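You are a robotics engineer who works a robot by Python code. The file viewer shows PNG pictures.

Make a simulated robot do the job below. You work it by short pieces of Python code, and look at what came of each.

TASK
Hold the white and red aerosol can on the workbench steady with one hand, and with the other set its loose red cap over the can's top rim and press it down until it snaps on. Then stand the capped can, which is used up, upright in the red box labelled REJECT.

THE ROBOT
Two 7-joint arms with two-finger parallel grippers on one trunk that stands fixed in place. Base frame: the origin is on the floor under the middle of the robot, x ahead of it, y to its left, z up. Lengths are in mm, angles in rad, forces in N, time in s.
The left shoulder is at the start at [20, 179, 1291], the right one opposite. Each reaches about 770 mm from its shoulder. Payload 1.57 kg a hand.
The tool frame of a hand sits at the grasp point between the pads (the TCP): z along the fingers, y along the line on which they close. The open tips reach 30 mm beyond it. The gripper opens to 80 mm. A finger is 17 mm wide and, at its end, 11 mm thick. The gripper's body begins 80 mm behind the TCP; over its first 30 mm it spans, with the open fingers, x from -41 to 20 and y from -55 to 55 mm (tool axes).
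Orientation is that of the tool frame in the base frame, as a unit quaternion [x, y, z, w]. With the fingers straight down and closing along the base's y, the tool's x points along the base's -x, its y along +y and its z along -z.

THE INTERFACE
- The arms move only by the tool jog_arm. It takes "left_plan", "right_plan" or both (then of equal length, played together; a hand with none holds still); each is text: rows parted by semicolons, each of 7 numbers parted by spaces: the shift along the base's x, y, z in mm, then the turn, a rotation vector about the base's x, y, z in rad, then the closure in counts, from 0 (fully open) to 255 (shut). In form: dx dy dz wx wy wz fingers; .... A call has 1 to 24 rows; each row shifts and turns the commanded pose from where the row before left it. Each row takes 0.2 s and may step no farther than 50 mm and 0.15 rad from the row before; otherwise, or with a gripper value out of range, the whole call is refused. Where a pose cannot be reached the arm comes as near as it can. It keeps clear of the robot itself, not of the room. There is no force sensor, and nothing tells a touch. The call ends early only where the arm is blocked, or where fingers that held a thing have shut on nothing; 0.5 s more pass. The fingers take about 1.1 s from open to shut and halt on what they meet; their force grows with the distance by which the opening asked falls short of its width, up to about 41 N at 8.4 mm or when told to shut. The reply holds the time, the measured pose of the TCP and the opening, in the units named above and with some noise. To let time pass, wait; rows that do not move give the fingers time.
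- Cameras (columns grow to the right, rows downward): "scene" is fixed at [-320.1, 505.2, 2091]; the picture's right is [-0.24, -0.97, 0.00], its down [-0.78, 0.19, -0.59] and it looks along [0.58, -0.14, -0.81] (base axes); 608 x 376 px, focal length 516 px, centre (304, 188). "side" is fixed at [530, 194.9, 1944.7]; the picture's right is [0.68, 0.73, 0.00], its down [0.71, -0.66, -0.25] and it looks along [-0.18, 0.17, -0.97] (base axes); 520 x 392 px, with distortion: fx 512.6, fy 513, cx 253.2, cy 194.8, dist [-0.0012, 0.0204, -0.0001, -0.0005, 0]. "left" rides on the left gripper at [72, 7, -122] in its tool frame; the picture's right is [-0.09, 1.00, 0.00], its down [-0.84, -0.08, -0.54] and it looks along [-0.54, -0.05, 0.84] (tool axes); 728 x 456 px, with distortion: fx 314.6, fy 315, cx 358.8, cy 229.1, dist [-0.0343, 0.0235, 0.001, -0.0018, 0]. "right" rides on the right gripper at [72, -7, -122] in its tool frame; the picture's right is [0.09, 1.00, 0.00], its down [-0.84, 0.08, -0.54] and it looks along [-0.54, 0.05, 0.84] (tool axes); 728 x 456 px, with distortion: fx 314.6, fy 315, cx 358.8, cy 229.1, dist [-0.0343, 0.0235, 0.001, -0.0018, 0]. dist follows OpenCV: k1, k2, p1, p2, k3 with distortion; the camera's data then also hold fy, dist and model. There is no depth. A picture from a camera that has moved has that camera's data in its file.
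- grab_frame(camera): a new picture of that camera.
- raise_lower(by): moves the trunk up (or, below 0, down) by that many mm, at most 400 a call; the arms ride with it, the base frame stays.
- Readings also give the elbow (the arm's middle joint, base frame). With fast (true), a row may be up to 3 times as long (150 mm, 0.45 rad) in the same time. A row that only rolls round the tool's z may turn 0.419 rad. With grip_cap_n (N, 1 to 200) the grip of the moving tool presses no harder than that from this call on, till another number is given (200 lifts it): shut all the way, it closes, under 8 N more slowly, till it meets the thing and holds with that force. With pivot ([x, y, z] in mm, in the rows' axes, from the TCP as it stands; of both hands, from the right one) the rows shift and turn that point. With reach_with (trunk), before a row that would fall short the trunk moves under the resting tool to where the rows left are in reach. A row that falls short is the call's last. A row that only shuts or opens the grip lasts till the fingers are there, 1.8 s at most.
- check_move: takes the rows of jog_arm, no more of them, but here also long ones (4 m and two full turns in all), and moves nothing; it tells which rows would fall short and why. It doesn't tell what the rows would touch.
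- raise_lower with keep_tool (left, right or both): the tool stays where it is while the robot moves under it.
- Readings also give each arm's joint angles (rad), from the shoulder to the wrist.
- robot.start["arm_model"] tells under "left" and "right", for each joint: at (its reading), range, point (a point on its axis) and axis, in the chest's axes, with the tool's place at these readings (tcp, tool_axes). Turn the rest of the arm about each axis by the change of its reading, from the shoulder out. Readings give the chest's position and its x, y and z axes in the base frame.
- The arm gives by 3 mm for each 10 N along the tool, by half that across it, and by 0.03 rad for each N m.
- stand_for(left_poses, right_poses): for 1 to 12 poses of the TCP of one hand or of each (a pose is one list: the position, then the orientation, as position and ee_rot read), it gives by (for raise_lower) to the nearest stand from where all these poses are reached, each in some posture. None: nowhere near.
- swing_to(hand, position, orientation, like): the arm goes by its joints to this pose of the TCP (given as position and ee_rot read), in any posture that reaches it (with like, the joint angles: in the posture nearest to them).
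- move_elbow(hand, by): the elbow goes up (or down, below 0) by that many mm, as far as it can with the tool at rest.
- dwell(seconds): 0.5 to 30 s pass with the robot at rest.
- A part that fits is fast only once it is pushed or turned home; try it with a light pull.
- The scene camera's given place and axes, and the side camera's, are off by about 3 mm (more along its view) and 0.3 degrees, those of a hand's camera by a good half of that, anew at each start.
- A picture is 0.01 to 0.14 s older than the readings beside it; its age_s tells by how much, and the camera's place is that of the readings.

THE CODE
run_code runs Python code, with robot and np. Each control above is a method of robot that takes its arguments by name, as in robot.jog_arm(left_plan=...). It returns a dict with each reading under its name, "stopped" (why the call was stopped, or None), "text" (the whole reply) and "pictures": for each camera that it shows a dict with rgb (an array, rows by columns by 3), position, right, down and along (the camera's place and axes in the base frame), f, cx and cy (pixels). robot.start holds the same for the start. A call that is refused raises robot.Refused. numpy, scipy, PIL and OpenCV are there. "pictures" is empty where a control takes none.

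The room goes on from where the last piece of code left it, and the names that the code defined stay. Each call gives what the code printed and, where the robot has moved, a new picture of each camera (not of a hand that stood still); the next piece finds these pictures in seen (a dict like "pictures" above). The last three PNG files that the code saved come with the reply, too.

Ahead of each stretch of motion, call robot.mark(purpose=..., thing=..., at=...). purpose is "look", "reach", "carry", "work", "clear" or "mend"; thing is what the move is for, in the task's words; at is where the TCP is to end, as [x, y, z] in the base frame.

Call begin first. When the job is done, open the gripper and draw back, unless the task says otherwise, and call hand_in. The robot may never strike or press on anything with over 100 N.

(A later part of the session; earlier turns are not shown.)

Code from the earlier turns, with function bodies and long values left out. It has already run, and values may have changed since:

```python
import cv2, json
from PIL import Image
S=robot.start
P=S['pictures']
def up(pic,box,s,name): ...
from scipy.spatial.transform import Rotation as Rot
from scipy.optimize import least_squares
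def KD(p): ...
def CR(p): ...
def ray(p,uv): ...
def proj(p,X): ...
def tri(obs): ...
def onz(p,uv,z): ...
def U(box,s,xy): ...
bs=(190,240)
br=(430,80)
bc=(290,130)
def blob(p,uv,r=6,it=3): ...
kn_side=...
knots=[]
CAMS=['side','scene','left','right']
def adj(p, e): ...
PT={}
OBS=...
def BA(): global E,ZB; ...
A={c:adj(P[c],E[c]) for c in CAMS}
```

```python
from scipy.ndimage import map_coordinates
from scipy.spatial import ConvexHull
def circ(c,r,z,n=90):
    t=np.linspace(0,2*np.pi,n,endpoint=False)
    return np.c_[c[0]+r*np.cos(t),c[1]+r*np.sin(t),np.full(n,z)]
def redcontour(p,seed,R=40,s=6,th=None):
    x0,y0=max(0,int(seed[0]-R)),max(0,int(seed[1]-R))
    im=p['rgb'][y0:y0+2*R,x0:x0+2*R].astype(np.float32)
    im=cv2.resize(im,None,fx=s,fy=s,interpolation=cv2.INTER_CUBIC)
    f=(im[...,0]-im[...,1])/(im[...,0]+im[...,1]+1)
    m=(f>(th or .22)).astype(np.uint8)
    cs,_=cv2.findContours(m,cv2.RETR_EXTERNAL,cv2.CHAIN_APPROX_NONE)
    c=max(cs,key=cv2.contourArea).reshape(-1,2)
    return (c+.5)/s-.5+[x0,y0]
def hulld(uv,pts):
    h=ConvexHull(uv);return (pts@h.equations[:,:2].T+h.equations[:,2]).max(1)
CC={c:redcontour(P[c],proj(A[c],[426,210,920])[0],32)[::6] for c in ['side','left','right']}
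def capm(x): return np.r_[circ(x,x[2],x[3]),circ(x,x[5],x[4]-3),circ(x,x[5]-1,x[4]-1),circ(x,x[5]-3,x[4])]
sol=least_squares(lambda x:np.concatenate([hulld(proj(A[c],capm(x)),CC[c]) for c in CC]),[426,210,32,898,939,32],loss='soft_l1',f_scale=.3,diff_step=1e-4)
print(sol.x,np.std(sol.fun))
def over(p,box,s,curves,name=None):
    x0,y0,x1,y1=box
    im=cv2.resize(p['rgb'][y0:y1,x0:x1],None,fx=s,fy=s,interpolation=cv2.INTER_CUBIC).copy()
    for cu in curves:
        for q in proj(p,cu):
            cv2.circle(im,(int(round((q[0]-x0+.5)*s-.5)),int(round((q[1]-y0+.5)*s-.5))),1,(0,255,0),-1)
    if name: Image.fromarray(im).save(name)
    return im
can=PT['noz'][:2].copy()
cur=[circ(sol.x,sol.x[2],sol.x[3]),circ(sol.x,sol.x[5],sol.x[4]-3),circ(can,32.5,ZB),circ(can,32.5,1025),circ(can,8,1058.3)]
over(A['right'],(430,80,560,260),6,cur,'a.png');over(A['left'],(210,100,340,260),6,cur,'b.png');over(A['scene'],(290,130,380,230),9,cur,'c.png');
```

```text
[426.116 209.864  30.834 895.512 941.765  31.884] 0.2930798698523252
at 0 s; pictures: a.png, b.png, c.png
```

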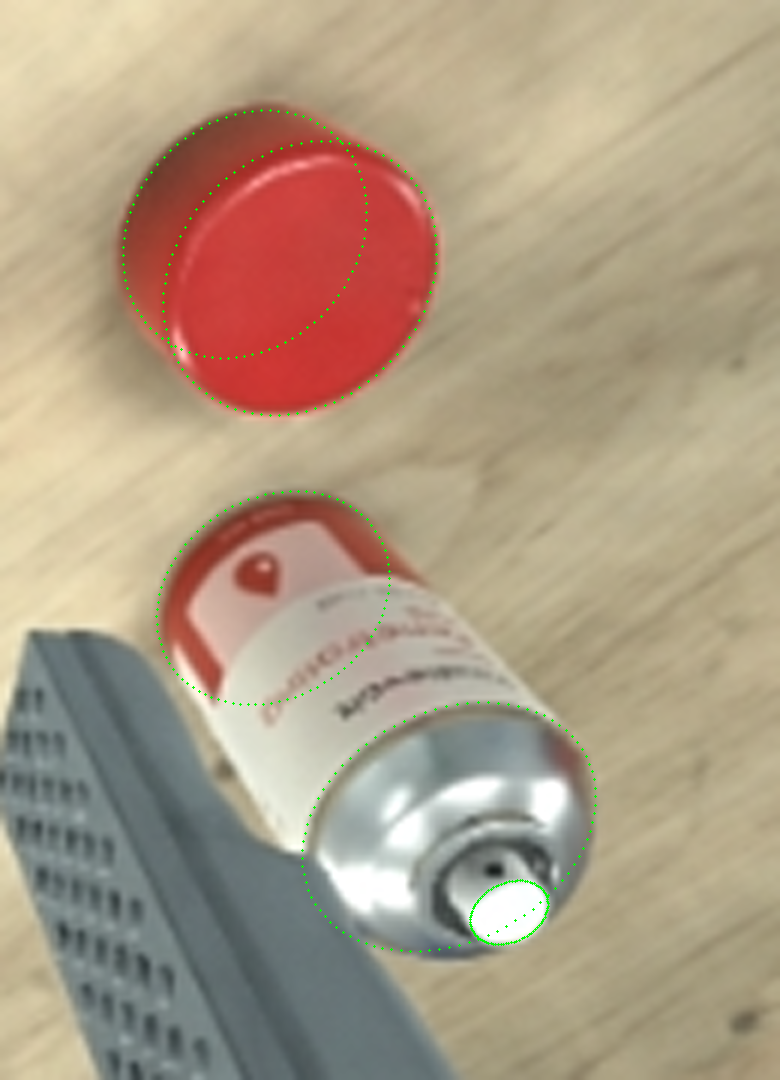

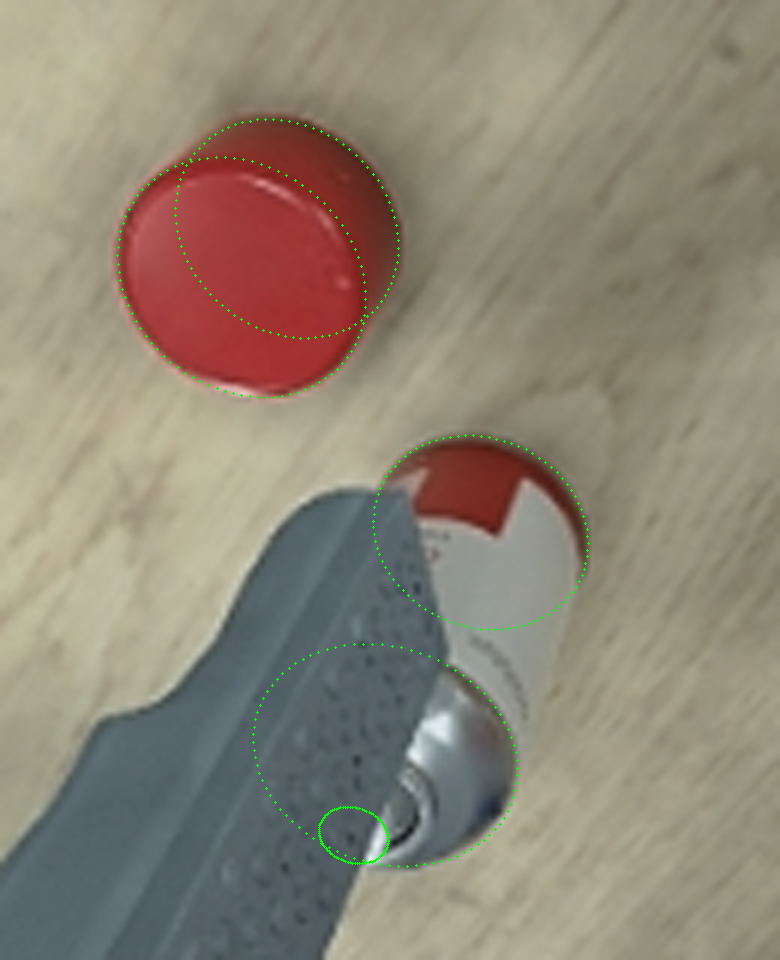

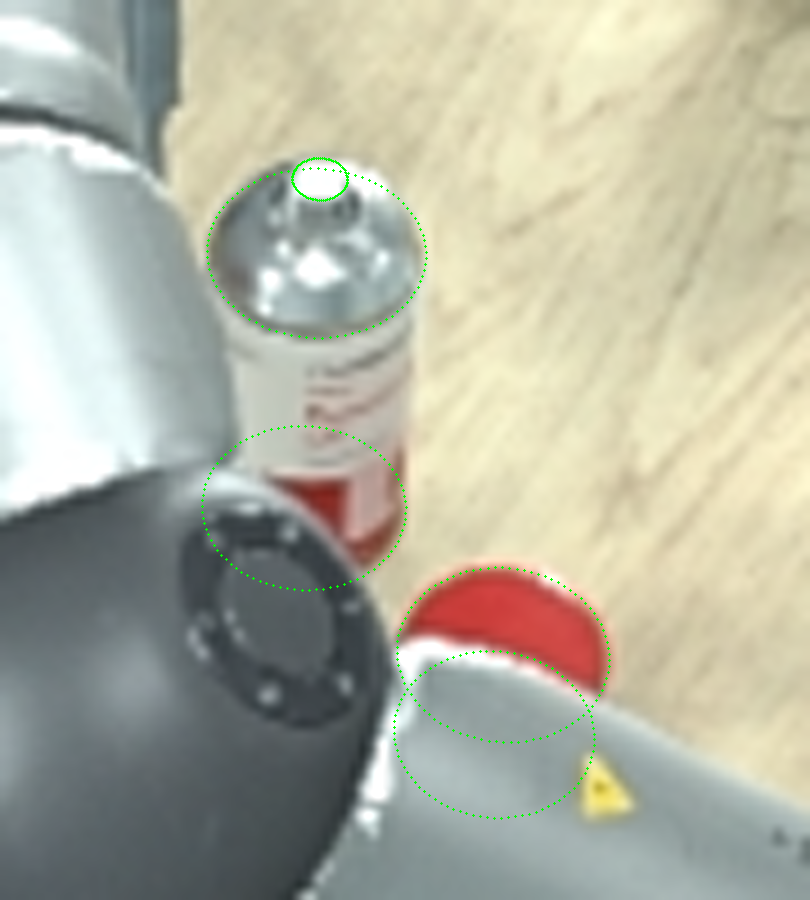

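```python
AM=S['arm_model']
def fk(h,q,chest=np.array([0,0,1291.])):
    m=AM[h];R=np.eye(3);t=np.zeros(3);pts=[];ax=[]
    for i in range(7):
        a=np.array(m['axis'][i]);a=a/np.linalg.norm(a);p=np.array(m['point'][i])
        pts.append(R@p+t+chest);ax.append(R@a)
        Ri=Rot.from_rotvec(a*(q[i]-m['at'][i])).as_matrix()
        t=t+R@(p-Ri@p);R=R@Ri
    return R@np.array(m['tcp'])+t+chest,Rot.from_matrix(R@np.array(m['tool_axes']).T),np.array(pts),np.array(ax)
def ik(h,q,p,R):
    q=np.array(q,float);rg=np.array(AM[h]['range'])
    for _ in range(80):
        p0,R0,pts,ax=fk(h,q)
        e=np.r_[(p-p0)/300,(R*R0.inv()).as_rotvec()]
        if np.linalg.norm(e)<1e-4:break
        J=np.r_[np.cross(ax,p0-pts).T/300,ax.T]
        dq=J.T@np.linalg.solve(J@J.T+1e-4*np.eye(6),e)
        q=np.clip(q+dq*min(1,.1/np.abs(dq).max()),rg[:,0]+.03,rg[:,1]-.03)
    return q,np.linalg.norm(e),pts
def ori(head,pitch,camup):
    h,p=np.radians([head,pitch])
    z=np.array([np.cos(p)*np.cos(h),np.cos(p)*np.sin(h),-np.sin(p)])
    x=np.array([np.sin(p)*np.cos(h),np.sin(p)*np.sin(h),np.cos(p)])*(1 if camup else -1)
    return Rot.from_matrix(np.c_[x,np.cross(z,x),z])
def ease(n,a=.25):
    t=(np.arange(n)+.5)/n
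    v=np.sin(np.pi/2*np.clip(np.minimum(t,1-t)/a,0,1))
    return np.cumsum(v)/v.sum()
def bez(ps,s):
    ps=[np.array(p,float) for p in ps]
    while len(ps)>1: ps=[(1-s)*a+s*b for a,b in zip(ps,ps[1:])]
    return ps[0]
def slerp(R0,R1,s): return Rot.from_rotvec((R1*R0.inv()).as_rotvec()*s)*R0
def rows(start,poses):
    p0,R0=start[:2];out=[]
    for p,R,g in poses:
        d=p-p0;w=(R*R0.inv()).as_rotvec()
        assert np.linalg.norm(d)<=50 and np.linalg.norm(w)<=.15,(d,w)
        out.append("%.2f %.2f %.2f %.5f %.5f %.5f %d"%(*d,*w,g));p0,R0=p,R
    return "; ".join(out)
def sim(h,q,poses,every=3):
    for i,(p,R,g) in enumerate(poses):
        q,e,pts=ik(h,q,p,R)
        if i%every==0 or i==len(poses)-1: print(i,p.round(0),q.round(2),'e%.3f'%e,'elb',pts[3].round(0),'wr',pts[5].round(0))
    return q
CMD={h:(np.array(S[h+'_position'],float),Rot.from_quat([0,1,0,0]),0) for h in('left','right')}
cap=np.array([426.1,210.0])
RL=ori(-55,30,True);zL=RL.apply([0,0,1])
RR=ori(50,45,False);zR=RR.apply([0,0,1])
gL=np.r_[can,990]-10*zL; preL=gL-85*zL
gR=np.r_[cap,926]-8*zR; preR=gR-40*zR+[0,0,45]
n=21
pl=[(bez([CMD['left'][0],preL-50*zL+[0,0,80],preL],s),slerp(CMD['left'][1],RL,s),0) for s in ease(n)]
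pr=[(bez([CMD['right'][0],preR-60*zR+[0,0,60],preR],s),slerp(CMD['right'][1],RR,s),0) for s in ease(n)]
print('left');q=sim('left',S['left_joint angles'],pl+[(gL,RL,0)])
bx=np.array([470,681.])
def Lpose(c,z,h):
    R=ori(h,30,True);return (np.r_[c,z]-10*R.apply([0,0,1]),R,255)
carry=[Lpose(can,1060,-55)]+[Lpose(can+(bx-can)*s,1140,-55+95*s) for s in np.linspace(0,1,15)]+[Lpose(bx,z,40) for z in(1100,1050,993)]
print('carry');sim('left',q,carry,2)
print('right');q=sim('right',S['right_joint angles'],pr+[(gR,RR,0)])
sim('right',q,[(gR+[0,0,160],RR,0),(np.r_[can,1100]-8*zR,RR,0),(np.r_[can,1035]-8*zR,RR,0)],1)
print(robot.check_move(left_plan=rows(CMD['left'],pl),right_plan=rows(CMD['right'],pr))['text'])
up(P['scene'],(390,0,500,140),7,'a.png');up(P['side'],(0,260,150,392),7,'b.png');up(P['side'],(210,0,330,170),6,'c.png')
```

```text
left
0 [ 358.  387. 1297.] [-0.27  2.21  0.41  1.47  2.18 -1.69  0.17] e0.000 elb [  94.  407. 1459.] wr [ 359.  389. 1507.]
3 [ 379.  378. 1262.] [-0.43  2.22  0.41  1.36  2.31 -1.64  0.32] e0.000 elb [ 121.  405. 1448.] wr [ 390.  409. 1469.]
6 [ 406.  365. 1211.] [-0.65  2.22  0.42  1.22  2.52 -1.55  0.52] e0.000 elb [ 153.  405. 1422.] wr [ 420.  439. 1407.]
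9 [ 430.  351. 1163.] [-0.85  2.19  0.45  1.13  2.73 -1.44  0.71] e0.000 elb [ 171.  410. 1389.] wr [ 431.  465. 1340.]
12 [ 449.  338. 1119.] [-1.06  2.09  0.61  1.13  2.83 -1.29  0.95] e0.000 elb [ 170.  424. 1348.] wr [ 423.  481. 1271.]
15 [ 464.  325. 1077.] [-1.12  1.98  0.74  1.22  2.83 -1.05  1.15] e0.231 elb [ 150.  438. 1331.] wr [ 406.  480. 1256.]
18 [ 473.  315. 1045.] [-1.12  1.9   0.8   1.37  2.83 -0.78  1.28] e0.469 elb [ 130.  449. 1322.] wr [ 389.  466. 1247.]
21 [517. 252. 995.] [-1.12  1.96  0.95  1.53  2.83 -0.47  1.26] e0.946 elb [ 145.  440. 1333.] wr [ 407.  395. 1287.]
carry
0 [ 517.  252. 1065.] [-1.12  1.99  0.91  1.48  2.83 -0.58  1.48] e0.553 elb [ 152.  436. 1335.] wr [ 414.  399. 1280.]
2 [ 513.  283. 1145.] [-1.12  1.91  0.83  1.53  2.82 -0.61  1.8 ] e0.000 elb [ 134.  447. 1325.] wr [ 392.  418. 1250.]
4 [ 504.  343. 1145.] [-0.93  1.77  0.67  1.6   2.62 -0.48  2.03] e0.000 elb [  93.  461. 1318.] wr [ 354.  447. 1250.]
6 [ 496.  404. 1145.] [-0.67  1.64  0.48  1.64  2.22 -0.41  2.44] e0.000 elb [  61.  469. 1302.] wr [ 326.  469. 1250.]
8 [ 488.  464. 1145.] [-0.57  1.51  0.49  1.64  1.69 -0.45  2.94] e0.000 elb [  39.  471. 1274.] wr [ 307.  488. 1250.]
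10 [ 480.  524. 1145.] [ 0.16  0.92  0.45  1.6   1.   -1.06  2.97] e0.000 elb [  72.  419. 1131.] wr [ 299.  505. 1250.]
12 [ 473.  585. 1145.] [ 0.34  0.77  0.55  1.51  0.68 -1.16  2.97] e0.000 elb [ 109.  393. 1113.] wr [ 302.  524. 1250.]
14 [ 466.  645. 1145.] [ 0.53  0.69  0.61  1.36  0.37 -1.15  2.97] e0.000 elb [ 148.  378. 1118.] wr [ 314.  545. 1250.]
16 [ 463.  675. 1105.] [ 0.58  0.62  0.68  1.21  0.22 -1.    2.95] e0.000 elb [ 163.  364. 1114.] wr [ 324.  559. 1210.]
18 [463. 675. 998.] [ 0.5   0.57  0.71  0.98  0.28 -0.68  2.87] e0.000 elb [ 151.  351. 1094.] wr [ 324.  559. 1103.]
right
0 [ 399.   40. 1260.] [ 1.9   0.16 -1.4   1.36 -1.3   1.84 -1.88] e0.000 elb [ 295. -197. 1389.] wr [ 398.   39. 1470.]
3 [ 395.   65. 1225.] [ 1.84  0.16 -1.42  1.49 -1.4   1.71 -1.87] e0.000 elb [ 301. -197. 1372.] wr [ 376.   55. 1434.]
6 [ 390.   98. 1175.] [ 1.75  0.14 -1.48  1.65 -1.58  1.53 -1.87] e0.000 elb [ 307. -193. 1347.] wr [ 348.   72. 1379.]
9 [ 389.  127. 1128.] [ 1.67  0.13 -1.56  1.75 -1.79  1.37 -1.89] e0.000 elb [ 311. -189. 1320.] wr [ 327.   81. 1323.]
12 [ 391.  151. 1084.] [ 1.58  0.12 -1.66  1.8  -2.03  1.2  -1.91] e0.000 elb [ 312. -186. 1292.] wr [ 313.   83. 1267.]
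15 [ 396.  170. 1044.] [ 1.49  0.12 -1.76  1.79 -2.28  1.04 -1.94] e0.000 elb [ 311. -186. 1261.] wr [ 306.   80. 1211.]
18 [ 402.  182. 1012.] [ 1.4   0.13 -1.83  1.75 -2.5   0.89 -1.97] e0.000 elb [ 307. -189. 1234.] wr [ 308.   72. 1164.]
21 [422. 206. 932.] [ 1.22  0.01 -1.9   1.43 -2.64  0.69 -2.01] e0.000 elb [ 291. -155. 1184.] wr [ 327.   92. 1080.]
0 [ 422.  206. 1092.] [ 1.58  0.08 -1.75  1.7  -2.26  0.88 -2.09] e0.000 elb [ 312. -174. 1289.] wr [ 327.   92. 1240.]
1 [ 519.  241. 1106.] [ 1.57 -0.13 -1.72  1.1  -1.87  0.72 -2.6 ] e0.000 elb [ 305. -114. 1288.] wr [ 423.  127. 1254.]
2 [ 519.  241. 1041.] [ 1.45 -0.16 -1.79  1.02 -1.96  0.61 -2.58] e0.000 elb [ 300. -106. 1252.] wr [ 423.  127. 1189.]
left hand would fall short: row 15, 16, 17, 18, 19, 20 (row 15: joint 1, 5 at its end (1 is at the shoulder); short by 9.0 mm and 0.07 rad; another posture of the arm reaches the last pose; with reach_with the robot looks for a place from which the rows are in reach)
at 0 s; pictures: scene, side, a.png, b.png, c.png
```

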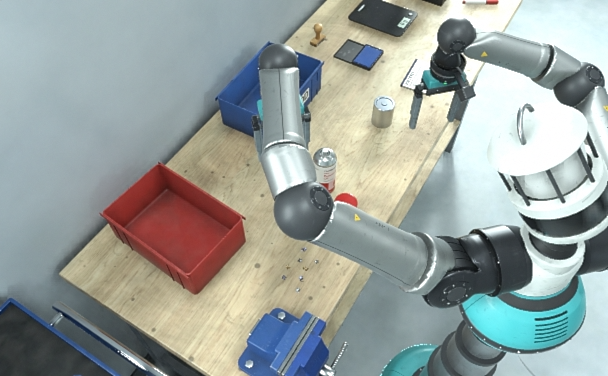

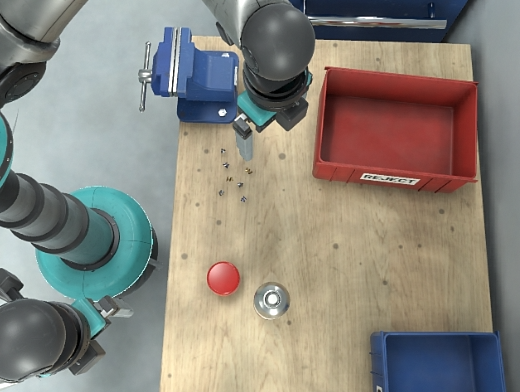

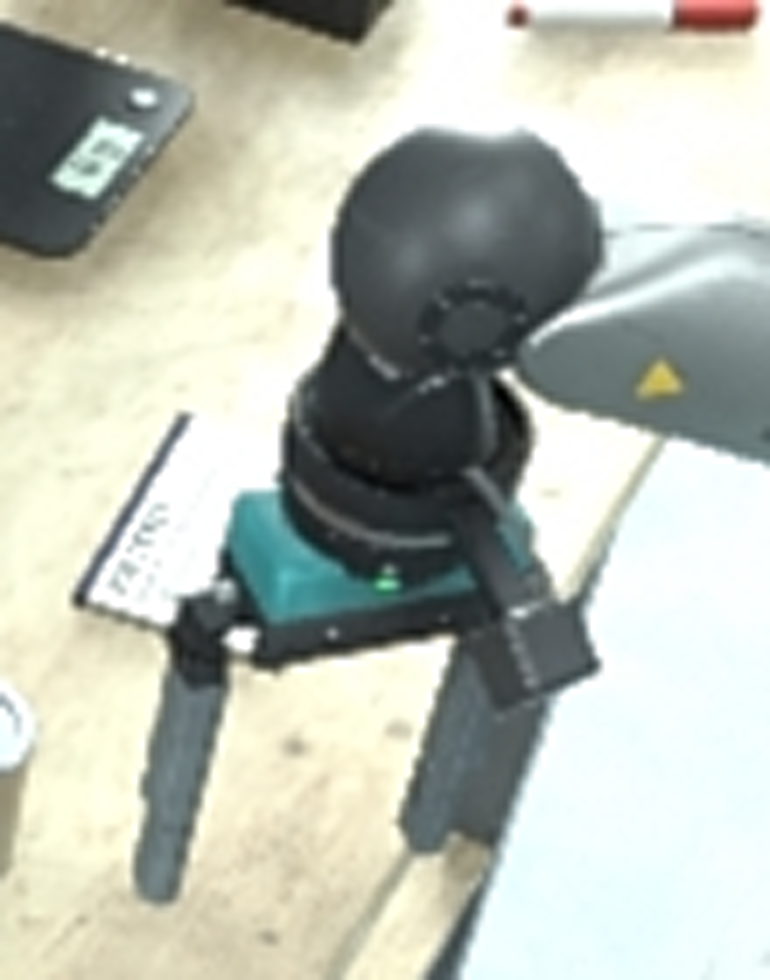

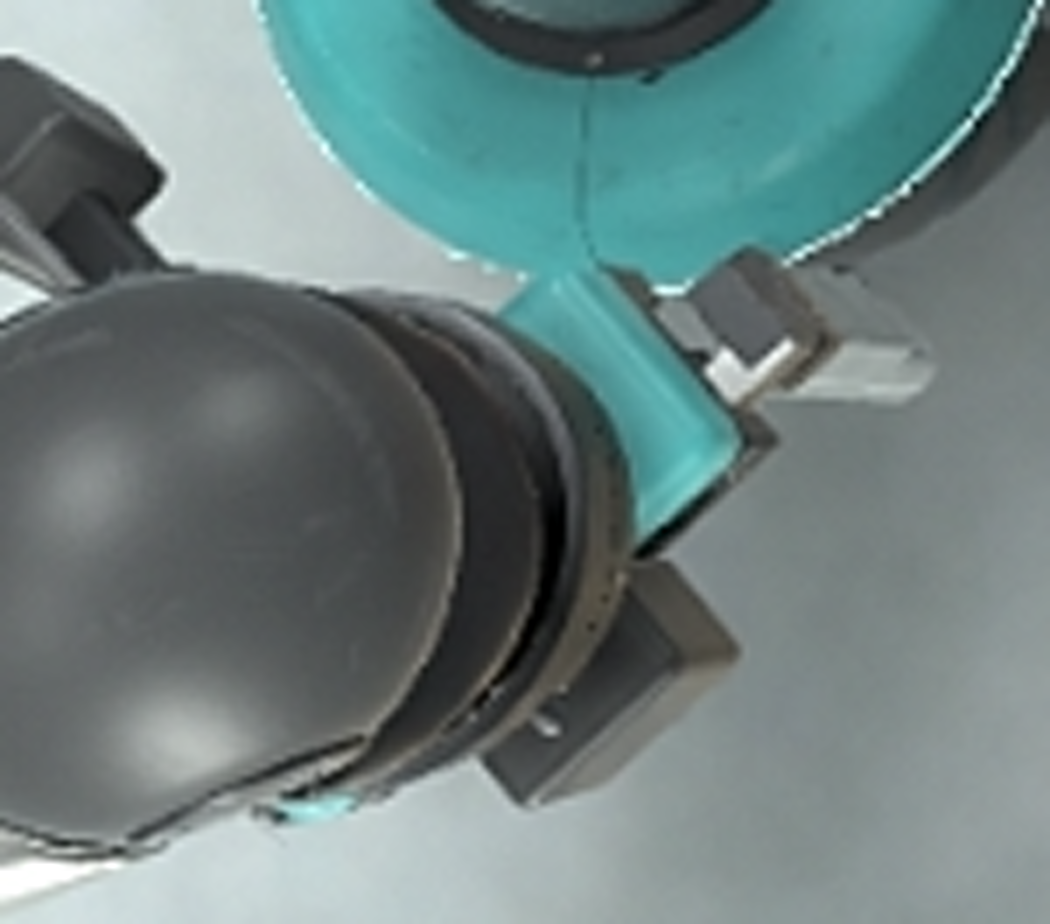

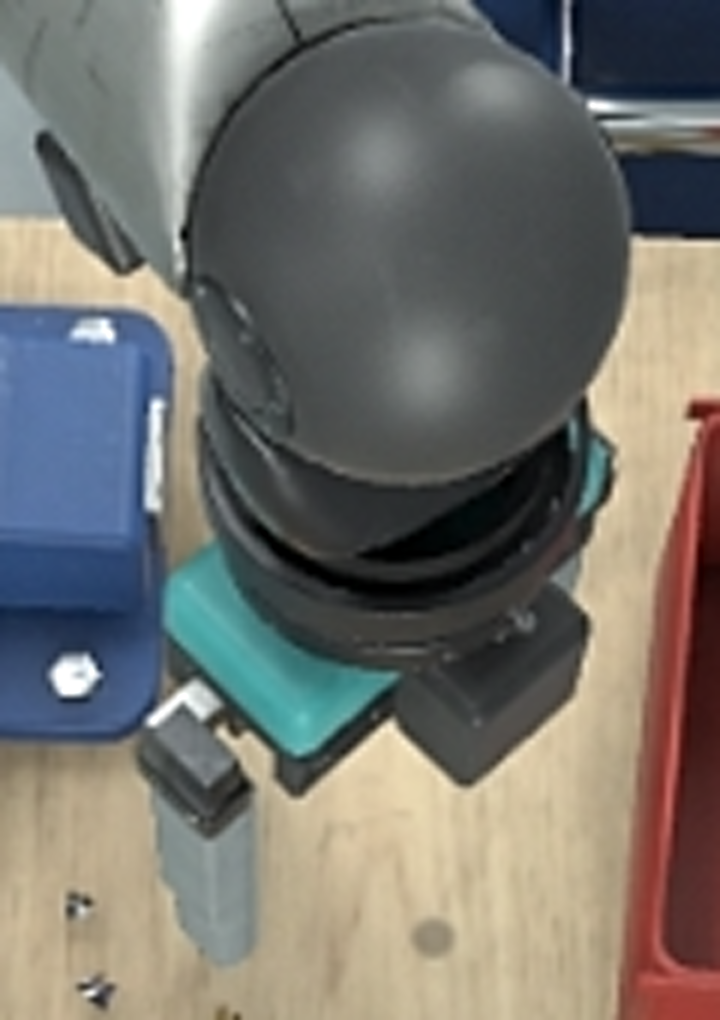

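```python
def lrows(start,poses):
    p0,R0=start[:2];out=[]
    for p,R,g in poses:
        out.append("%.2f %.2f %.2f %.5f %.5f %.5f %d"%(*(p-p0),*(R*R0.inv()).as_rotvec(),g));p0,R0=p,R
    return "; ".join(out)
def dense(start,poses):
    out=[];p0,R0=start[:2]
    for p,R,g in poses:
        n=int(max(1,np.ceil(np.linalg.norm(p-p0)/25),np.ceil((R*R0.inv()).magnitude()/.1)))
        out+=[(p0+(p-p0)*s,slerp(R0,R,s),g) for s in np.arange(1,n+1)/n];p0,R0=p,R
    return out
def simk(h,q,start,poses):
    for P_ in poses:
        em=0
        for p,R,g in dense(start,[P_]):
            q,e,pts=ik(h,q,p,R);em=max(em,e)
        start=P_
        print('   ',p.round(0),q.round(2),'e%.3f'%em,'elb',pts[3].round(0))
    return q
for hd,mid in [(-45,None),(-45,(-60,45,1230)),(-45,(-20,45,1230)),(-45,(-45,30,1180))]:
    R=ori(hd,30,True);z=R.apply([0,0,1]);g=np.r_[can,990]-10*z;pre=g-85*z
    seq=([] if mid is None else [(np.array([420,370,mid[2]]),ori(mid[0],mid[1],True),0)])+[(pre,R,0),(g,R,0),Lpose(can,1140,hd),Lpose(bx,1140,35),Lpose(bx,993,35)]
    print(hd,mid,robot.check_move(left_plan=lrows(CMD['left'],seq))['text'])
    simk('left',S['left_joint angles'],CMD['left'],seq)
print('other branch')
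q,e,pts=ik('left',[-.6,1.4,.8,1.5,-.3,.6,-1.3],pre,R);print(q,e,pts[3])
simk('left',q,(pre,R),seq[2:])
```

```text
-45 None left hand would fall short: row 1, 2, 3, 5 (row 1: joint 1, 5 at its end (1 is at the shoulder); short by 35.0 mm and 0.279 rad; another posture of the arm reaches the last pose; with reach_with the robot looks for a place from which the rows are in reach)
    [ 464.  303. 1038.] [-1.12  1.77  0.78  1.65  2.83 -0.43  1.38] e0.454 elb [  98.  461. 1306.]
    [516. 251. 995.] [-1.12  1.82  1.03  1.78  2.83 -0.18  1.32] e1.077 elb [ 113.  455. 1320.]
    [ 516.  251. 1145.] [-1.04  1.95  0.73  1.66  2.8  -0.43  1.9 ] e0.849 elb [ 140.  442. 1337.]
    [ 463.  676. 1145.] [-0.65  2.12 -0.3   1.22  2.83  0.11  2.85] e0.000 elb [ 129.  433. 1389.]
    [463. 676. 998.] [-1.12  1.96  0.29  1.04  2.55  0.29  2.97] e0.476 elb [ 139.  445. 1318.]
-45 (-60, 45, 1230) left hand would fall short: row 2, 3, 4, 6 (row 2: joint 1, 5 at its end (1 is at the shoulder); short by 32.0 mm and 0.052 rad; another posture of the arm reaches the last pose; with reach_with the robot looks for a place from which the rows are in reach)
    [ 420.  370. 1230.] [-0.29  2.02  0.07  1.4   2.81 -1.18  1.76] e0.000 elb [  83.  441. 1405.]
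    [ 464.  303. 1038.] [-1.12  1.77  0.78  1.65  2.83 -0.43  1.38] e0.454 elb [  98.  461. 1306.]
    [516. 251. 995.] [-1.12  1.82  1.03  1.78  2.83 -0.18  1.32] e1.077 elb [ 113.  455. 1320.]
    [ 516.  251. 1145.] [-1.04  1.95  0.73  1.66  2.8  -0.43  1.9 ] e0.849 elb [ 140.  442. 1337.]
    [ 463.  676. 1145.] [-0.65  2.12 -0.3   1.22  2.83  0.11  2.85] e0.000 elb [ 129.  433. 1389.]
    [463. 676. 998.] [-1.12  1.96  0.29  1.04  2.55  0.29  2.97] e0.476 elb [ 139.  445. 1318.]
-45 (-20, 45, 1230) every row is in reach
    [ 420.  370. 1230.] [ 0.14  2.21 -0.37  1.93  2.55 -0.48  2.58] e0.000 elb [  23.  419. 1459.]
    [ 464.  303. 1038.] [-1.12  1.77  0.78  1.65  2.83 -0.43  1.38] e0.454 elb [  98.  461. 1306.]
    [516. 251. 995.] [-1.12  1.82  1.03  1.78  2.83 -0.18  1.32] e1.077 elb [ 113.  455. 1320.]
    [ 516.  251. 1145.] [-1.04  1.95  0.73  1.66  2.8  -0.43  1.9 ] e0.849 elb [ 140.  442. 1337.]
    [ 463.  676. 1145.] [-0.65  2.12 -0.3   1.22  2.83  0.11  2.85] e0.000 elb [ 129.  433. 1389.]
    [463. 676. 998.] [-1.12  1.96  0.29  1.04  2.55  0.29  2.97] e0.476 elb [ 139.  445. 1318.]
-45 (-45, 30, 1180) every row is in reach
    [ 420.  370. 1180.] [ 0.29  1.79 -0.52  1.66  2.83 -0.79  1.75] e0.000 elb [  30.  467. 1345.]
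    [ 464.  303. 1038.] [ 0.28  1.26 -0.5   1.6   2.2  -0.66  1.99] e0.000 elb [  72.  452. 1200.]
    [516. 251. 995.] [ 0.51  0.99 -0.67  1.43  1.95 -0.65  2.09] e0.000 elb [ 124.  414. 1150.]
    [ 516.  251. 1145.] [ 0.78  1.17 -0.68  1.66  1.85 -0.81  2.5 ] e0.000 elb [ 127.  441. 1215.]
    [ 463.  676. 1145.] [ 0.86  1.49 -0.93  1.22  0.98 -0.53  2.97] e0.837 elb [  66.  468. 1274.]
    [463. 676. 998.] [ 0.42  0.67  0.58  0.94  0.53 -0.66  2.83] e0.025 elb [ 131.  373. 1102.]
other branch
[-1.122  1.907  0.43   1.602  0.373  0.492 -2.114] 0.00015973065542986817 [ 127.807  450.213 1314.359]
    [516. 251. 995.] [-1.12  2.53  0.01  1.46  1.46  0.84 -2.69] e0.287 elb [ 246.  347. 1369.]
    [ 516.  251. 1145.] [-0.75  2.54 -0.13  1.66  1.21  0.74 -2.35] e0.115 elb [ 203.  348. 1445.]
    [ 463.  676. 1145.] [-0.73  2.24 -0.43  1.22  2.24  0.2  -2.65] e0.000 elb [ 153.  415. 1401.]
    [463. 676. 998.] [-1.12  2.11  0.    1.02  2.42  0.37 -2.84] e0.440 elb [ 166.  430. 1330.]
at 0 s; pictures: scene, side
```

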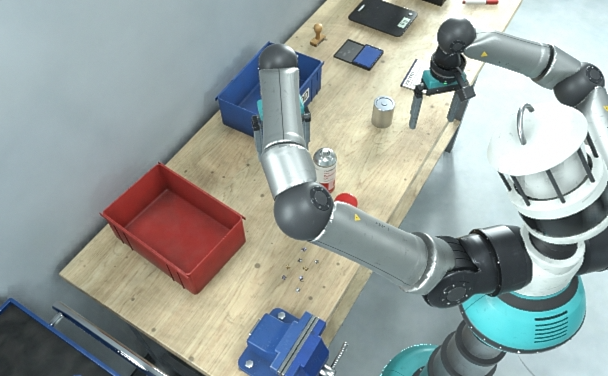

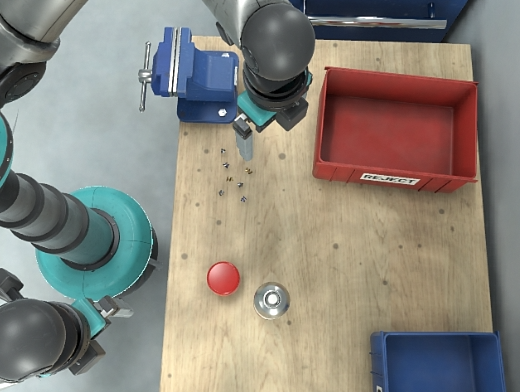

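```python
def ikz(h,q0,p,R,ez,lim=False):
    def res(q):
        p0,R0,pts,_=fk(h,q)
        return np.r_[(p-p0),(R*R0.inv()).as_rotvec()*300,(pts[3][2]-ez)*.05]
    s=least_squares(res,q0);return s.x,np.linalg.norm(s.fun[:6]),fk(h,s.x)[2]
for nm,(p,R_,_) in {'pre':(pre,R,0),'grasp':(g,R,0),'lift':Lpose(can,1140,-45),'over':Lpose(bx,1140,35),'box':Lpose(bx,993,35)}.items():
    print(nm);q=np.array([.4,.7,0,1.3,1.5,-.7,2.2])
    for ez in(1120,1160,1200,1240,1280):
        q,e,pts=ikz('left',q,p,R_,ez)
        w=lambda a:(a+np.pi)%(2*np.pi)-np.pi
        print('  ',pts[3].round(0),w(q).round(2),'flip',np.round([w(q[4]+np.pi),-q[5],w(q[6]+np.pi)],2),'%.1f'%e)
up(P['scene'],(220,290,370,376),7,'a.png');up(P['side'],(125,15,255,135),7,'b.png')
```

```text
pre
   [  67.  412. 1120.] [ 0.11  0.92  0.03  1.6   1.73 -1.    2.18] flip [-1.41  1.   -0.96] 0.0
   [  66.  437. 1160.] [ 0.14  1.1  -0.19  1.6   1.94 -0.81  2.11] flip [-1.2   0.81 -1.03] 0.0
   [  72.  452. 1200.] [ 0.28  1.26 -0.5   1.6   2.2  -0.66  1.99] flip [-0.94  0.66 -1.16] 0.0
   [  85.  460. 1240.] [ 0.76  1.38 -1.13  1.6   2.54 -0.53  1.76] flip [-0.6   0.53 -1.38] 0.0
   [ 105.  459. 1280.] [ 1.63  1.36 -2.16  1.6   3.02 -0.47  1.4 ] flip [-0.12  0.47 -1.74] 0.0
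grasp
   [ 119.  395. 1120.] [ 0.39  0.87 -0.4   1.43  1.74 -0.8   2.15] flip [-1.4   0.8  -0.99] 0.0
   [ 127.  418. 1160.] [ 0.56  1.03 -0.77  1.43  2.03 -0.61  2.05] flip [-1.11  0.61 -1.09] 0.0
   [ 142.  429. 1200.] [ 0.87  1.12 -1.25  1.43  2.42 -0.46  1.83] flip [-0.72  0.46 -1.31] 0.0
   [ 162.  430. 1240.] [ 1.28  1.12 -1.83  1.43  3.01 -0.38  1.41] flip [-0.13  0.38 -1.73] 0.0
   [ 190.  417. 1280.] [ 1.63  1.02 -2.39  1.43 -2.56 -0.43  0.89] flip [ 0.58  0.43 -2.26] 0.0
lift
   [ 151.  377. 1120.] [ 0.52  0.75 -0.01  1.66  1.42 -1.29  2.54] flip [-1.73  1.29 -0.6 ] 0.0
   [ 135.  414. 1160.] [ 0.56  0.96 -0.25  1.66  1.61 -1.06  2.55] flip [-1.53  1.06 -0.59] 0.0
   [ 128.  435. 1200.] [ 0.7   1.12 -0.54  1.66  1.78 -0.87  2.52] flip [-1.36  0.87 -0.62] 0.0
   [ 126.  447. 1240.] [ 0.99  1.24 -0.97  1.66  1.98 -0.71  2.45] flip [-1.16  0.71 -0.69] 0.0
   [ 129.  451. 1280.] [ 1.48  1.29 -1.59  1.66  2.23 -0.57  2.31] flip [-0.91  0.57 -0.83] 0.0
over
   [ 168.  377. 1133.] [ 0.65  0.68  0.69  1.22  0.31 -1.12  2.84] flip [-2.84  1.12 -0.3 ] 0.0
   [ 104.  427. 1160.] [ 0.4   0.98  0.34  1.22  0.62 -0.95 -3.05] flip [-2.52  0.95  0.09] 0.0
   [  77.  451. 1200.] [ 0.3   1.2   0.1   1.22  0.79 -0.79 -2.82] flip [-2.35  0.79  0.32] 0.0
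   [  66.  464. 1240.] [ 0.32  1.37 -0.19  1.22  0.91 -0.65 -2.63] flip [-2.23  0.65  0.51] 0.0
   [  66.  468. 1280.] [ 1.16  1.5  -1.27  1.22  0.99 -0.51 -2.45] flip [-2.15  0.51  0.7 ] 0.0
box
   [ 105.  401. 1120.] [ 0.32  0.84  0.27  0.94  0.66 -0.55  3.12] flip [-2.48  0.55 -0.02] 0.0
   [  90.  431. 1160.] [ 0.3   1.06 -0.19  0.94  0.75 -0.38 -2.75] flip [-2.39  0.38  0.39] 0.0
   [  95.  447. 1200.] [ 0.51  1.23 -0.77  0.94  0.66 -0.25 -2.25] flip [-2.48  0.25  0.89] 0.0
   [ 114.  451. 1240.] [ 1.13  1.29 -1.76  0.94  0.09 -0.16 -1.27] flip [-3.06  0.16  1.87] 0.0
   [ 163.  434. 1280.] [ 1.69  1.09 -2.88  0.94 -0.71 -0.29  0.13] flip [ 2.43  0.29 -3.01] 0.0
at 0 s; pictures: a.png, b.png
```

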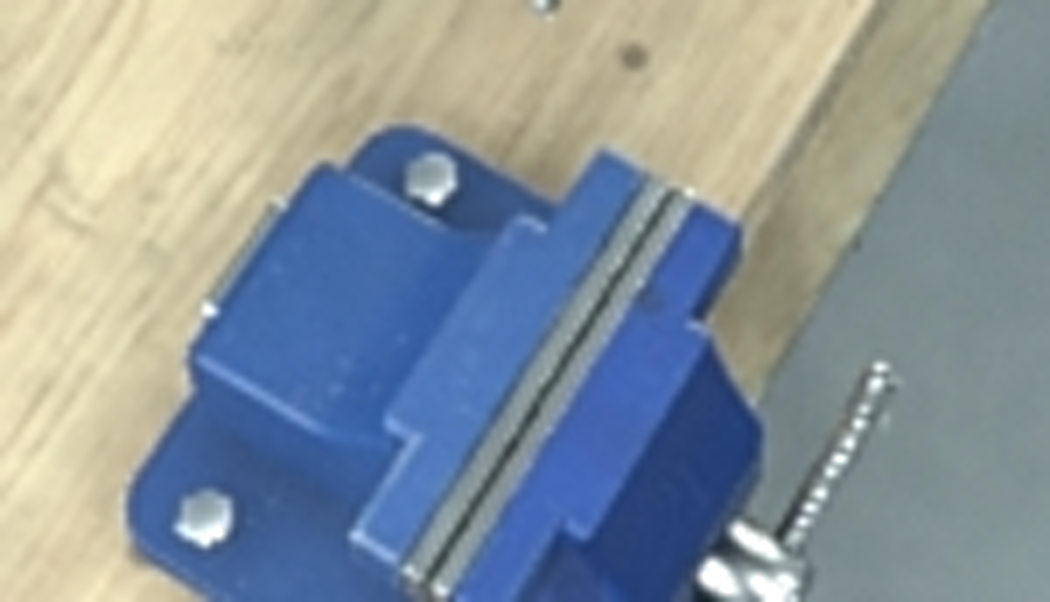

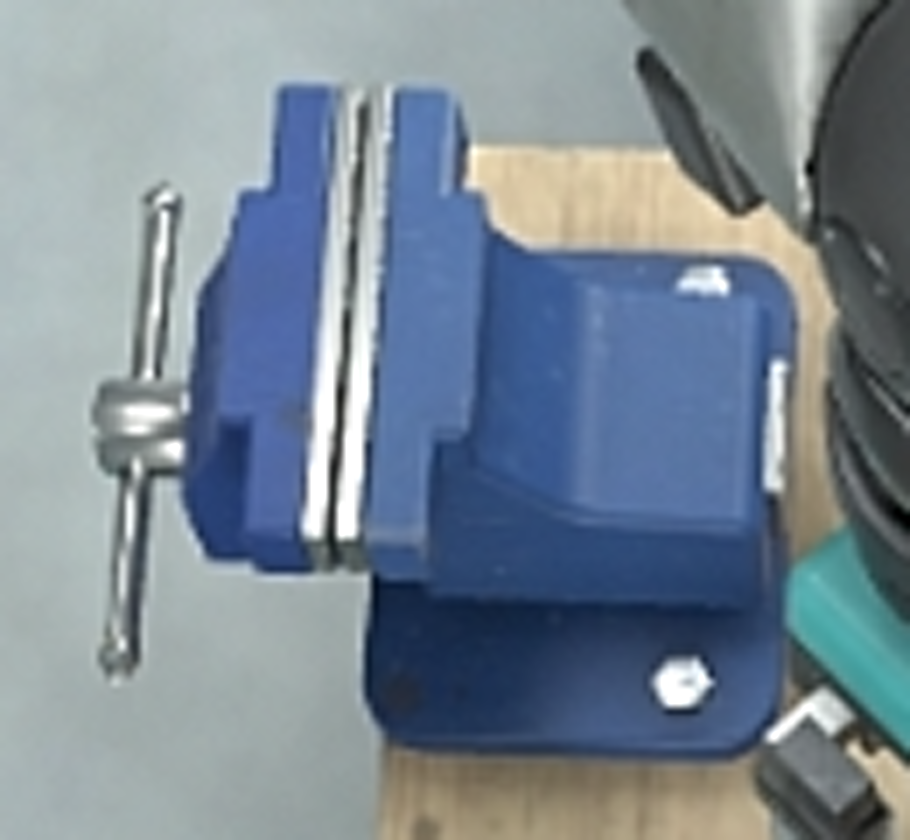

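```python
print('vise',tri([(A['scene'],U((220,290),7,(671,184))),(A['side'],U((125,15),7,(333,540)))]),tri([(A['scene'],U((220,290),7,(424,578))),(A['side'],U((125,15),7,(368,88)))]))
from scipy.spatial import cKDTree
def boxpts(x,y,z,st=5):
    g=np.stack(np.meshgrid(*[np.linspace(a,b,max(2,int(abs(b-a)/st)+1)) for a,b in(x,y,z)]),-1).reshape(-1,3);return g
def handpts(h,w):
    L=[]
    for s in(1,-1):
        L+=[boxpts((-8.5,8.5),(s*w/2,s*(w/2+11)),(-15,30)),boxpts((-10,10),(s*w/2,s*(w/2+16)),(-100,-15))]
    L+=[boxpts((-22,22),(-44,44),(-125,-80)),boxpts((-41,-20),(-20,20),(-125,-80))]
    for z in np.arange(-250,-119,8): L.append(circ((0,0),42,z,40))
    sy=7 if h=='left' else -7
    c=boxpts((-18,18),(-18,18),(-26,2))@np.array([[0,1,0],[-.84,0,-.54],[-.54,0,.84]])+[72,sy,-122]
    L+=[c,boxpts((35,85),(-12,12),(-160,-135))]
    return np.concatenate(L)
def hw(h,p,R,w): return R.apply(handpts(h,w))+p
def gap(a,b):
    d,i=cKDTree(a).query(b);k=d.argmin();return round(d[k],1),b[k].round(0)
for hl in(-40,-50,-60):
  for hr in (40,50,60):
    Rl=ori(hl,30,True);Rr=ori(hr,45,False)
    a=hw('left',np.r_[can,986]-10*Rl.apply([0,0,1]),Rl,63)
    print(hl,hr,[gap(a,hw('right',np.r_[can,z]-8*Rr.apply([0,0,1]),Rr,w)) for z,w in((1048,64),(1048,80),(1100,64))])
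RL=ori(-50,30,True);zL=RL.apply([0,0,1]);gL=np.r_[can,986]-10*zL;preL=gL-110*zL
qpre,e,pts=ikz('left',np.array([.28,1.26,-.5,1.6,-.94,.66,-1.16]),preL,RL,1230);print(qpre,e,pts[3])
q0=np.array(S['left_joint angles'])
for s in np.linspace(0,1,11):
    p,R_,pts,_=fk('left',q0+(qpre-q0)*s);print(p.round(0),R_.apply([0,0,1]).round(2),pts[3].round(0),pts[5].round(0))
simk('left',qpre,(preL,RL),[(gL,RL,0),Lpose(can,1140,-50),Lpose(bx,1140,35),Lpose(bx,990,35)]);
```

```text
vise (array([ 100.513,  378.453, 1020.117]), [array([0.1, 0. ]), array([ 0.1, -0. ])]) (array([   0.766,  478.247, 1021.124]), [array([0.1, 0. ]), array([ 0.1, -0. ])])
-40 40 [(np.float64(13.8), array([ 505.,  287., 1030.])), (np.float64(9.9), array([ 503.,  295., 1034.])), (np.float64(8.3), array([ 466.,  260., 1120.]))]
-40 50 [(np.float64(17.2), array([ 503.,  289., 1038.])), (np.float64(13.1), array([ 464.,  263., 1057.])), (np.float64(13.5), array([ 473.,  261., 1120.]))]
-40 60 [(np.float64(21.7), array([ 496.,  285., 1038.])), (np.float64(14.9), array([ 484.,  280., 1049.])), (np.float64(16.1), array([ 476.,  261., 1123.]))]
-50 40 [(np.float64(17.2), array([ 511.,  292., 1038.])), (np.float64(13.1), array([ 469.,  273., 1057.])), (np.float64(13.5), array([ 476.,  269., 1120.]))]
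-50 50 [(np.float64(21.7), array([ 503.,  289., 1038.])), (np.float64(14.9), array([ 490.,  286., 1049.])), (np.float64(16.1), array([ 480.,  269., 1123.]))]
-50 60 [(np.float64(21.2), array([ 485.,  266., 1037.])), (np.float64(14.8), array([ 485.,  283., 1046.])), (np.float64(19.6), array([ 476.,  261., 1123.]))]
-60 40 [(np.float64(21.7), array([ 511.,  292., 1038.])), (np.float64(14.9), array([ 498.,  291., 1049.])), (np.float64(16.1), array([ 484.,  276., 1123.]))]
-60 50 [(np.float64(21.2), array([ 489.,  272., 1037.])), (np.float64(14.8), array([ 493.,  289., 1046.])), (np.float64(19.6), array([ 480.,  269., 1123.]))]
-60 60 [(np.float64(17.1), array([ 486.,  269., 1034.])), (np.float64(11.9), array([ 479.,  273., 1034.])), (np.float64(25.5), array([ 476.,  261., 1123.]))]
[ 0.557  1.353 -0.839  1.494 -0.641  0.756 -1.423] 4.826349549827288e-13 [  80.233  458.966 1230.   ]
[ 356.  388. 1300.] [-0.  0. -1.] [  92.  407. 1460.] [ 357.  388. 1510.]
[ 391.  470. 1287.] [ 0.24  0.19 -0.95] [  75.  424. 1442.] [ 341.  430. 1487.]
[ 416.  546. 1285.] [ 0.42  0.38 -0.82] [  61.  438. 1422.] [ 327.  466. 1458.]
[ 435.  603. 1288.] [ 0.57  0.52 -0.64] [  50.  450. 1399.] [ 315.  494. 1423.]
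[ 454.  632. 1290.] [ 0.7   0.56 -0.45] [  43.  459. 1374.] [ 307.  515. 1384.]
[ 475.  631. 1284.] [ 0.82  0.49 -0.28] [  39.  465. 1349.] [ 302.  527. 1343.]
[ 497.  599. 1264.] [ 0.93  0.33 -0.17] [  40.  469. 1323.] [ 302.  530. 1300.]
[ 514.  542. 1228.] [ 0.99  0.08 -0.15] [  45.  471. 1297.] [ 307.  525. 1259.]
[ 515.  468. 1176.] [ 0.96 -0.21 -0.2 ] [  53.  469. 1273.] [ 315.  512. 1219.]
[ 496.  391. 1113.] [ 0.81 -0.48 -0.33] [  65.  465. 1250.] [ 326.  491. 1183.]
[ 456.  325. 1046.] [ 0.56 -0.66 -0.5 ] [  80.  459. 1230.] [ 339.  464. 1151.]
    [517. 252. 991.] [ 0.71  1.03 -0.96  1.32 -0.89  0.67 -1.3 ] e0.000 elb [ 142.  417. 1173.]
    [ 517.  252. 1145.] [ 1.03  1.21 -0.99  1.57 -1.04  0.8  -0.86] e0.000 elb [ 135.  443. 1239.]
    [ 463.  676. 1145.] [ 0.94  1.5  -1.03  1.22 -2.16  0.52  0.68] e0.000 elb [  66.  468. 1276.]
    [463. 676. 995.] [ 0.67  1.26 -1.06  0.93 -2.61  0.2   1.15] e0.000 elb [ 101.  449. 1212.]
at 0 s; pictures: none, as the robot has not moved
```

```python
w=lambda a:(a+np.pi)%(2*np.pi)-np.pi
for hb in(15,25):
  for z in (1130,990):
    q=np.array([.4,.7,0,1.3,1.5,-.7,2.2]);p,R_,_=Lpose(bx,z,hb)
    for ez in(1120,1150,1180):
        q,e,pts=ikz('left',q,p,R_,ez);print(hb,z,pts[3].round(0),q.round(2))
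preL=gL-95*zL
def pathL(n,nr):
    sr=np.r_[ease(nr,.14),np.ones(n-nr)]
    t=np.arange(1,n+1)/n
    sp=(1-np.cos(np.pi*t**1.6))/2
    return [(bez([CMD['left'][0],preL-45*zL+[0,0,70],preL],a),slerp(CMD['left'][1],RL,b),0) for a,b in zip(sp,sr)]
pl=pathL(24,18)
rows(CMD['left'],pl)
q=sim('left',S['left_joint angles'],pl,2)
rest=[(gL,RL,0),Lpose(can,1060,-50),Lpose([505,400],1135,-22),Lpose(bx,1135,25),Lpose(bx,989,25)]
simk('left',q,pl[-1],rest)
print(robot.check_move(left_plan=rows(CMD['left'],pl))['text'])
print(robot.check_move(left_plan=lrows(CMD['left'],[pl[2],pl[5]]+pl[7:]+rest))['text'])
```

```text
15 1130 [ 154.  407. 1166.] [ 0.7   0.83  0.72  0.92  0.72 -1.17  2.36]
15 1130 [ 154.  407. 1166.] [ 0.71  0.83  0.72  0.92  0.72 -1.17  2.36]
15 1130 [ 112.  434. 1180.] [ 0.51  1.03  0.39  0.92  1.11 -0.98  2.52]
15 990 [ 152.  404. 1157.] [ 0.67  0.81  0.74  0.46  0.95 -0.84  1.93]
15 990 [ 152.  404. 1158.] [ 0.67  0.81  0.74  0.45  0.96 -0.84  1.92]
15 990 [ 128.  427. 1180.] [ 0.6   1.06 -0.39  0.45  2.13 -0.57  1.93]
25 1130 [ 159.  390. 1143.] [ 0.65  0.74  0.73  1.1   0.53 -1.13  2.6 ]
25 1130 [ 124.  413. 1150.] [ 0.5   0.88  0.54  1.1   0.74 -1.02  2.77]
25 1130 [  87.  441. 1180.] [ 0.33  1.09  0.28  1.1   1.   -0.83  2.97]
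25 990 [ 128.  390. 1120.] [ 0.45  0.76  0.56  0.78  0.9  -0.68  2.43]
25 990 [ 100.  423. 1150.] [ 0.34  0.99  0.02  0.78  1.34 -0.45  2.64]
25 990 [  96.  439. 1180.] [ 0.41  1.14 -0.44  0.78  1.72 -0.28  2.66]
0 [ 357.  388. 1300.] [-0.27  2.21  0.41  1.45  2.2  -1.71  0.18] e0.000 elb [  94.  407. 1459.] wr [ 359.  392. 1510.]
2 [ 357.  388. 1299.] [-0.32  2.21  0.39  1.34  2.32 -1.74  0.32] e0.000 elb [ 103.  407. 1455.] wr [ 368.  421. 1506.]
4 [ 359.  386. 1295.] [-0.37  2.19  0.37  1.24  2.45 -1.76  0.5 ] e0.000 elb [ 108.  411. 1447.] wr [ 371.  452. 1494.]
6 [ 364.  384. 1284.] [-0.39  2.14  0.34  1.2   2.57 -1.73  0.7 ] e0.000 elb [ 108.  419. 1434.] wr [ 369.  479. 1471.]
8 [ 373.  379. 1266.] [-0.4   2.07  0.3   1.22  2.66 -1.64  0.91] e0.000 elb [ 102.  430. 1417.] wr [ 363.  500. 1437.]
10 [ 386.  372. 1239.] [-0.39  1.99  0.25  1.29  2.73 -1.49  1.11] e0.000 elb [  92.  443. 1395.] wr [ 354.  511. 1393.]
12 [ 402.  362. 1203.] [-0.38  1.89  0.18  1.39  2.78 -1.28  1.3 ] e0.000 elb [  81.  454. 1370.] wr [ 344.  511. 1339.]
14 [ 420.  351. 1162.] [-0.4   1.8   0.12  1.5   2.82 -1.03  1.45] e0.000 elb [  73.  462. 1344.] wr [ 333.  500. 1282.]
16 [ 436.  339. 1120.] [-0.58  1.71  0.25  1.59  2.83 -0.78  1.59] e0.000 elb [  68.  467. 1314.] wr [ 324.  481. 1227.]
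18 [ 450.  329. 1083.] [-1.12  1.72  0.73  1.56  2.83 -0.69  1.52] e0.075 elb [  85.  464. 1299.] wr [ 336.  468. 1198.]
20 [ 459.  320. 1055.] [-1.12  1.78  0.75  1.53  2.83 -0.63  1.39] e0.319 elb [ 101.  460. 1307.] wr [ 355.  459. 1213.]
22 [ 463.  315. 1040.] [-1.12  1.8   0.78  1.53  2.83 -0.6   1.33] e0.441 elb [ 107.  458. 1310.] wr [ 362.  454. 1221.]
23 [ 464.  315. 1038.] [-1.12  1.81  0.78  1.53  2.83 -0.6   1.33] e0.457 elb [ 107.  458. 1311.] wr [ 363.  453. 1222.]
    [517. 252. 991.] [-1.12  1.89  0.98  1.65  2.83 -0.32  1.27] e1.021 elb [ 130.  448. 1326.]
    [ 517.  252. 1065.] [-1.12  1.95  0.9   1.57  2.83 -0.45  1.53] e0.848 elb [ 144.  441. 1331.]
    [ 497.  403. 1140.] [-0.63  1.68  0.38  1.62  2.37 -0.38  2.3 ] e0.417 elb [  66.  468. 1309.]
    [ 462.  677. 1140.] [-0.6   1.79  0.09  1.11  2.15 -0.16  2.97] e0.140 elb [  81.  463. 1330.]
    [462. 677. 994.] [-1.12  1.83  0.53  1.02  1.95  0.22  2.97] e0.684 elb [ 110.  457. 1307.]
left hand would fall short: row 20, 21, 22, 24 (row 20: joint 1, 5 at its end (1 is at the shoulder); short by 18.0 mm and 0.0 rad; another posture of the arm reaches the last pose; with reach_with the robot looks for a place from which the rows are in reach)
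left hand would fall short: row 15, 16, 17, 18, 19, 20, 21, 22, 23, 24 (row 15: joint 1, 5 at its end (1 is at the shoulder); short by 18.0 mm and 0.0 rad; another posture of the arm reaches the last pose; with reach_with the robot looks for a place from which the rows are in reach)
at 0 s; pictures: scene, side
```

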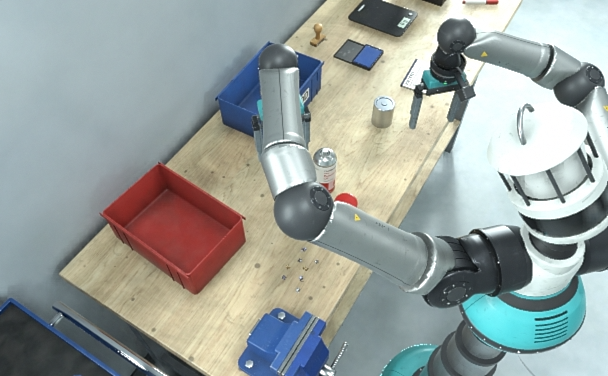

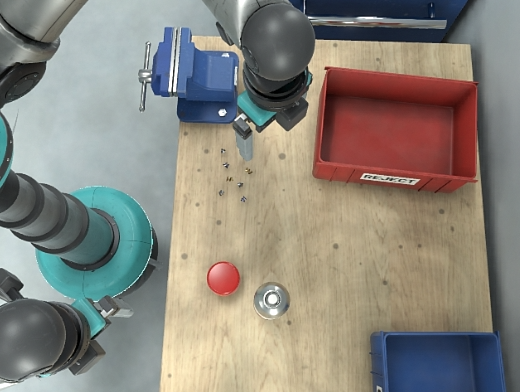

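```python
preL=gL-110*zL
qpre,e,pts=ikz('left',np.array([.28,1.26,-.5,1.6,2.2,-.66,2.0]),preL,RL,1212);print(qpre,e,pts[3])
canpts=np.concatenate([circ(can,32,z,40) for z in np.arange(900,1062,5)])
for s in np.linspace(0,1,11):
    p,R_,pts,_=fk('left',q0+(qpre-q0)*s);print(p.round(0),R_.apply([0,0,1]).round(2),pts[3].round(0),pts[5].round(0),gap(canpts,hw('left',p,R_,80))[0])
simk('left',qpre,(preL,RL),rest);
```

```text
[ 0.362  1.296 -0.565  1.494  2.361 -0.807  1.803] 1.4580898924959133e-11 [  75.505  455.416 1212.   ]
[ 356.  388. 1300.] [-0.  0. -1.] [  92.  407. 1460.] [ 357.  388. 1510.] 258.3
[ 358.  406. 1278.] [ 0.07 -0.1  -0.99] [  77.  424. 1440.] [ 344.  427. 1486.] 244.1
[ 362.  419. 1253.] [ 0.14 -0.2  -0.97] [  65.  439. 1419.] [ 332.  461. 1457.] 230.5
[ 367.  428. 1227.] [ 0.21 -0.29 -0.93] [  56.  450. 1395.] [ 322.  488. 1423.] 216.7
[ 374.  431. 1199.] [ 0.28 -0.37 -0.89] [  49.  460. 1369.] [ 315.  508. 1385.] 199.8
[ 384.  428. 1170.] [ 0.35 -0.44 -0.83] [  46.  466. 1342.] [ 310.  520. 1345.] 181.5
[ 395.  420. 1142.] [ 0.41 -0.5  -0.77] [  45.  470. 1315.] [ 310.  524. 1303.] 161.2
[ 408.  405. 1115.] [ 0.46 -0.55 -0.7 ] [  48.  470. 1288.] [ 313.  521. 1262.] 138.3
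[ 423.  384. 1089.] [ 0.5  -0.59 -0.63] [  54.  468. 1261.] [ 319.  509. 1222.] 111.5
[ 439.  357. 1066.] [ 0.53 -0.63 -0.56] [  64.  463. 1236.] [ 328.  490. 1185.] 82.8
[ 456.  325. 1046.] [ 0.56 -0.66 -0.5 ] [  76.  455. 1212.] [ 339.  464. 1151.] 51.9
    [517. 252. 991.] [ 0.59  0.98 -0.74  1.32  2.08 -0.75  1.92] e0.000 elb [ 136.  410. 1153.]
    [ 517.  252. 1065.] [ 0.7   1.09 -0.76  1.48  2.03 -0.78  2.14] e0.000 elb [ 133.  429. 1188.]
    [ 497.  403. 1140.] [ 0.62  1.5  -0.72  1.62  2.04 -0.51  2.52] e0.000 elb [  59.  469. 1272.]
    [ 462.  677. 1140.] [ 0.42  1.45 -0.41  1.11  1.42 -0.48  2.97] e0.219 elb [  63.  467. 1259.]
    [462. 677. 994.] [ 0.35  0.92  0.19  0.78  1.21 -0.52  2.58] e0.003 elb [ 106.  413. 1138.]
at 0 s; pictures: none, as the robot has not moved
```

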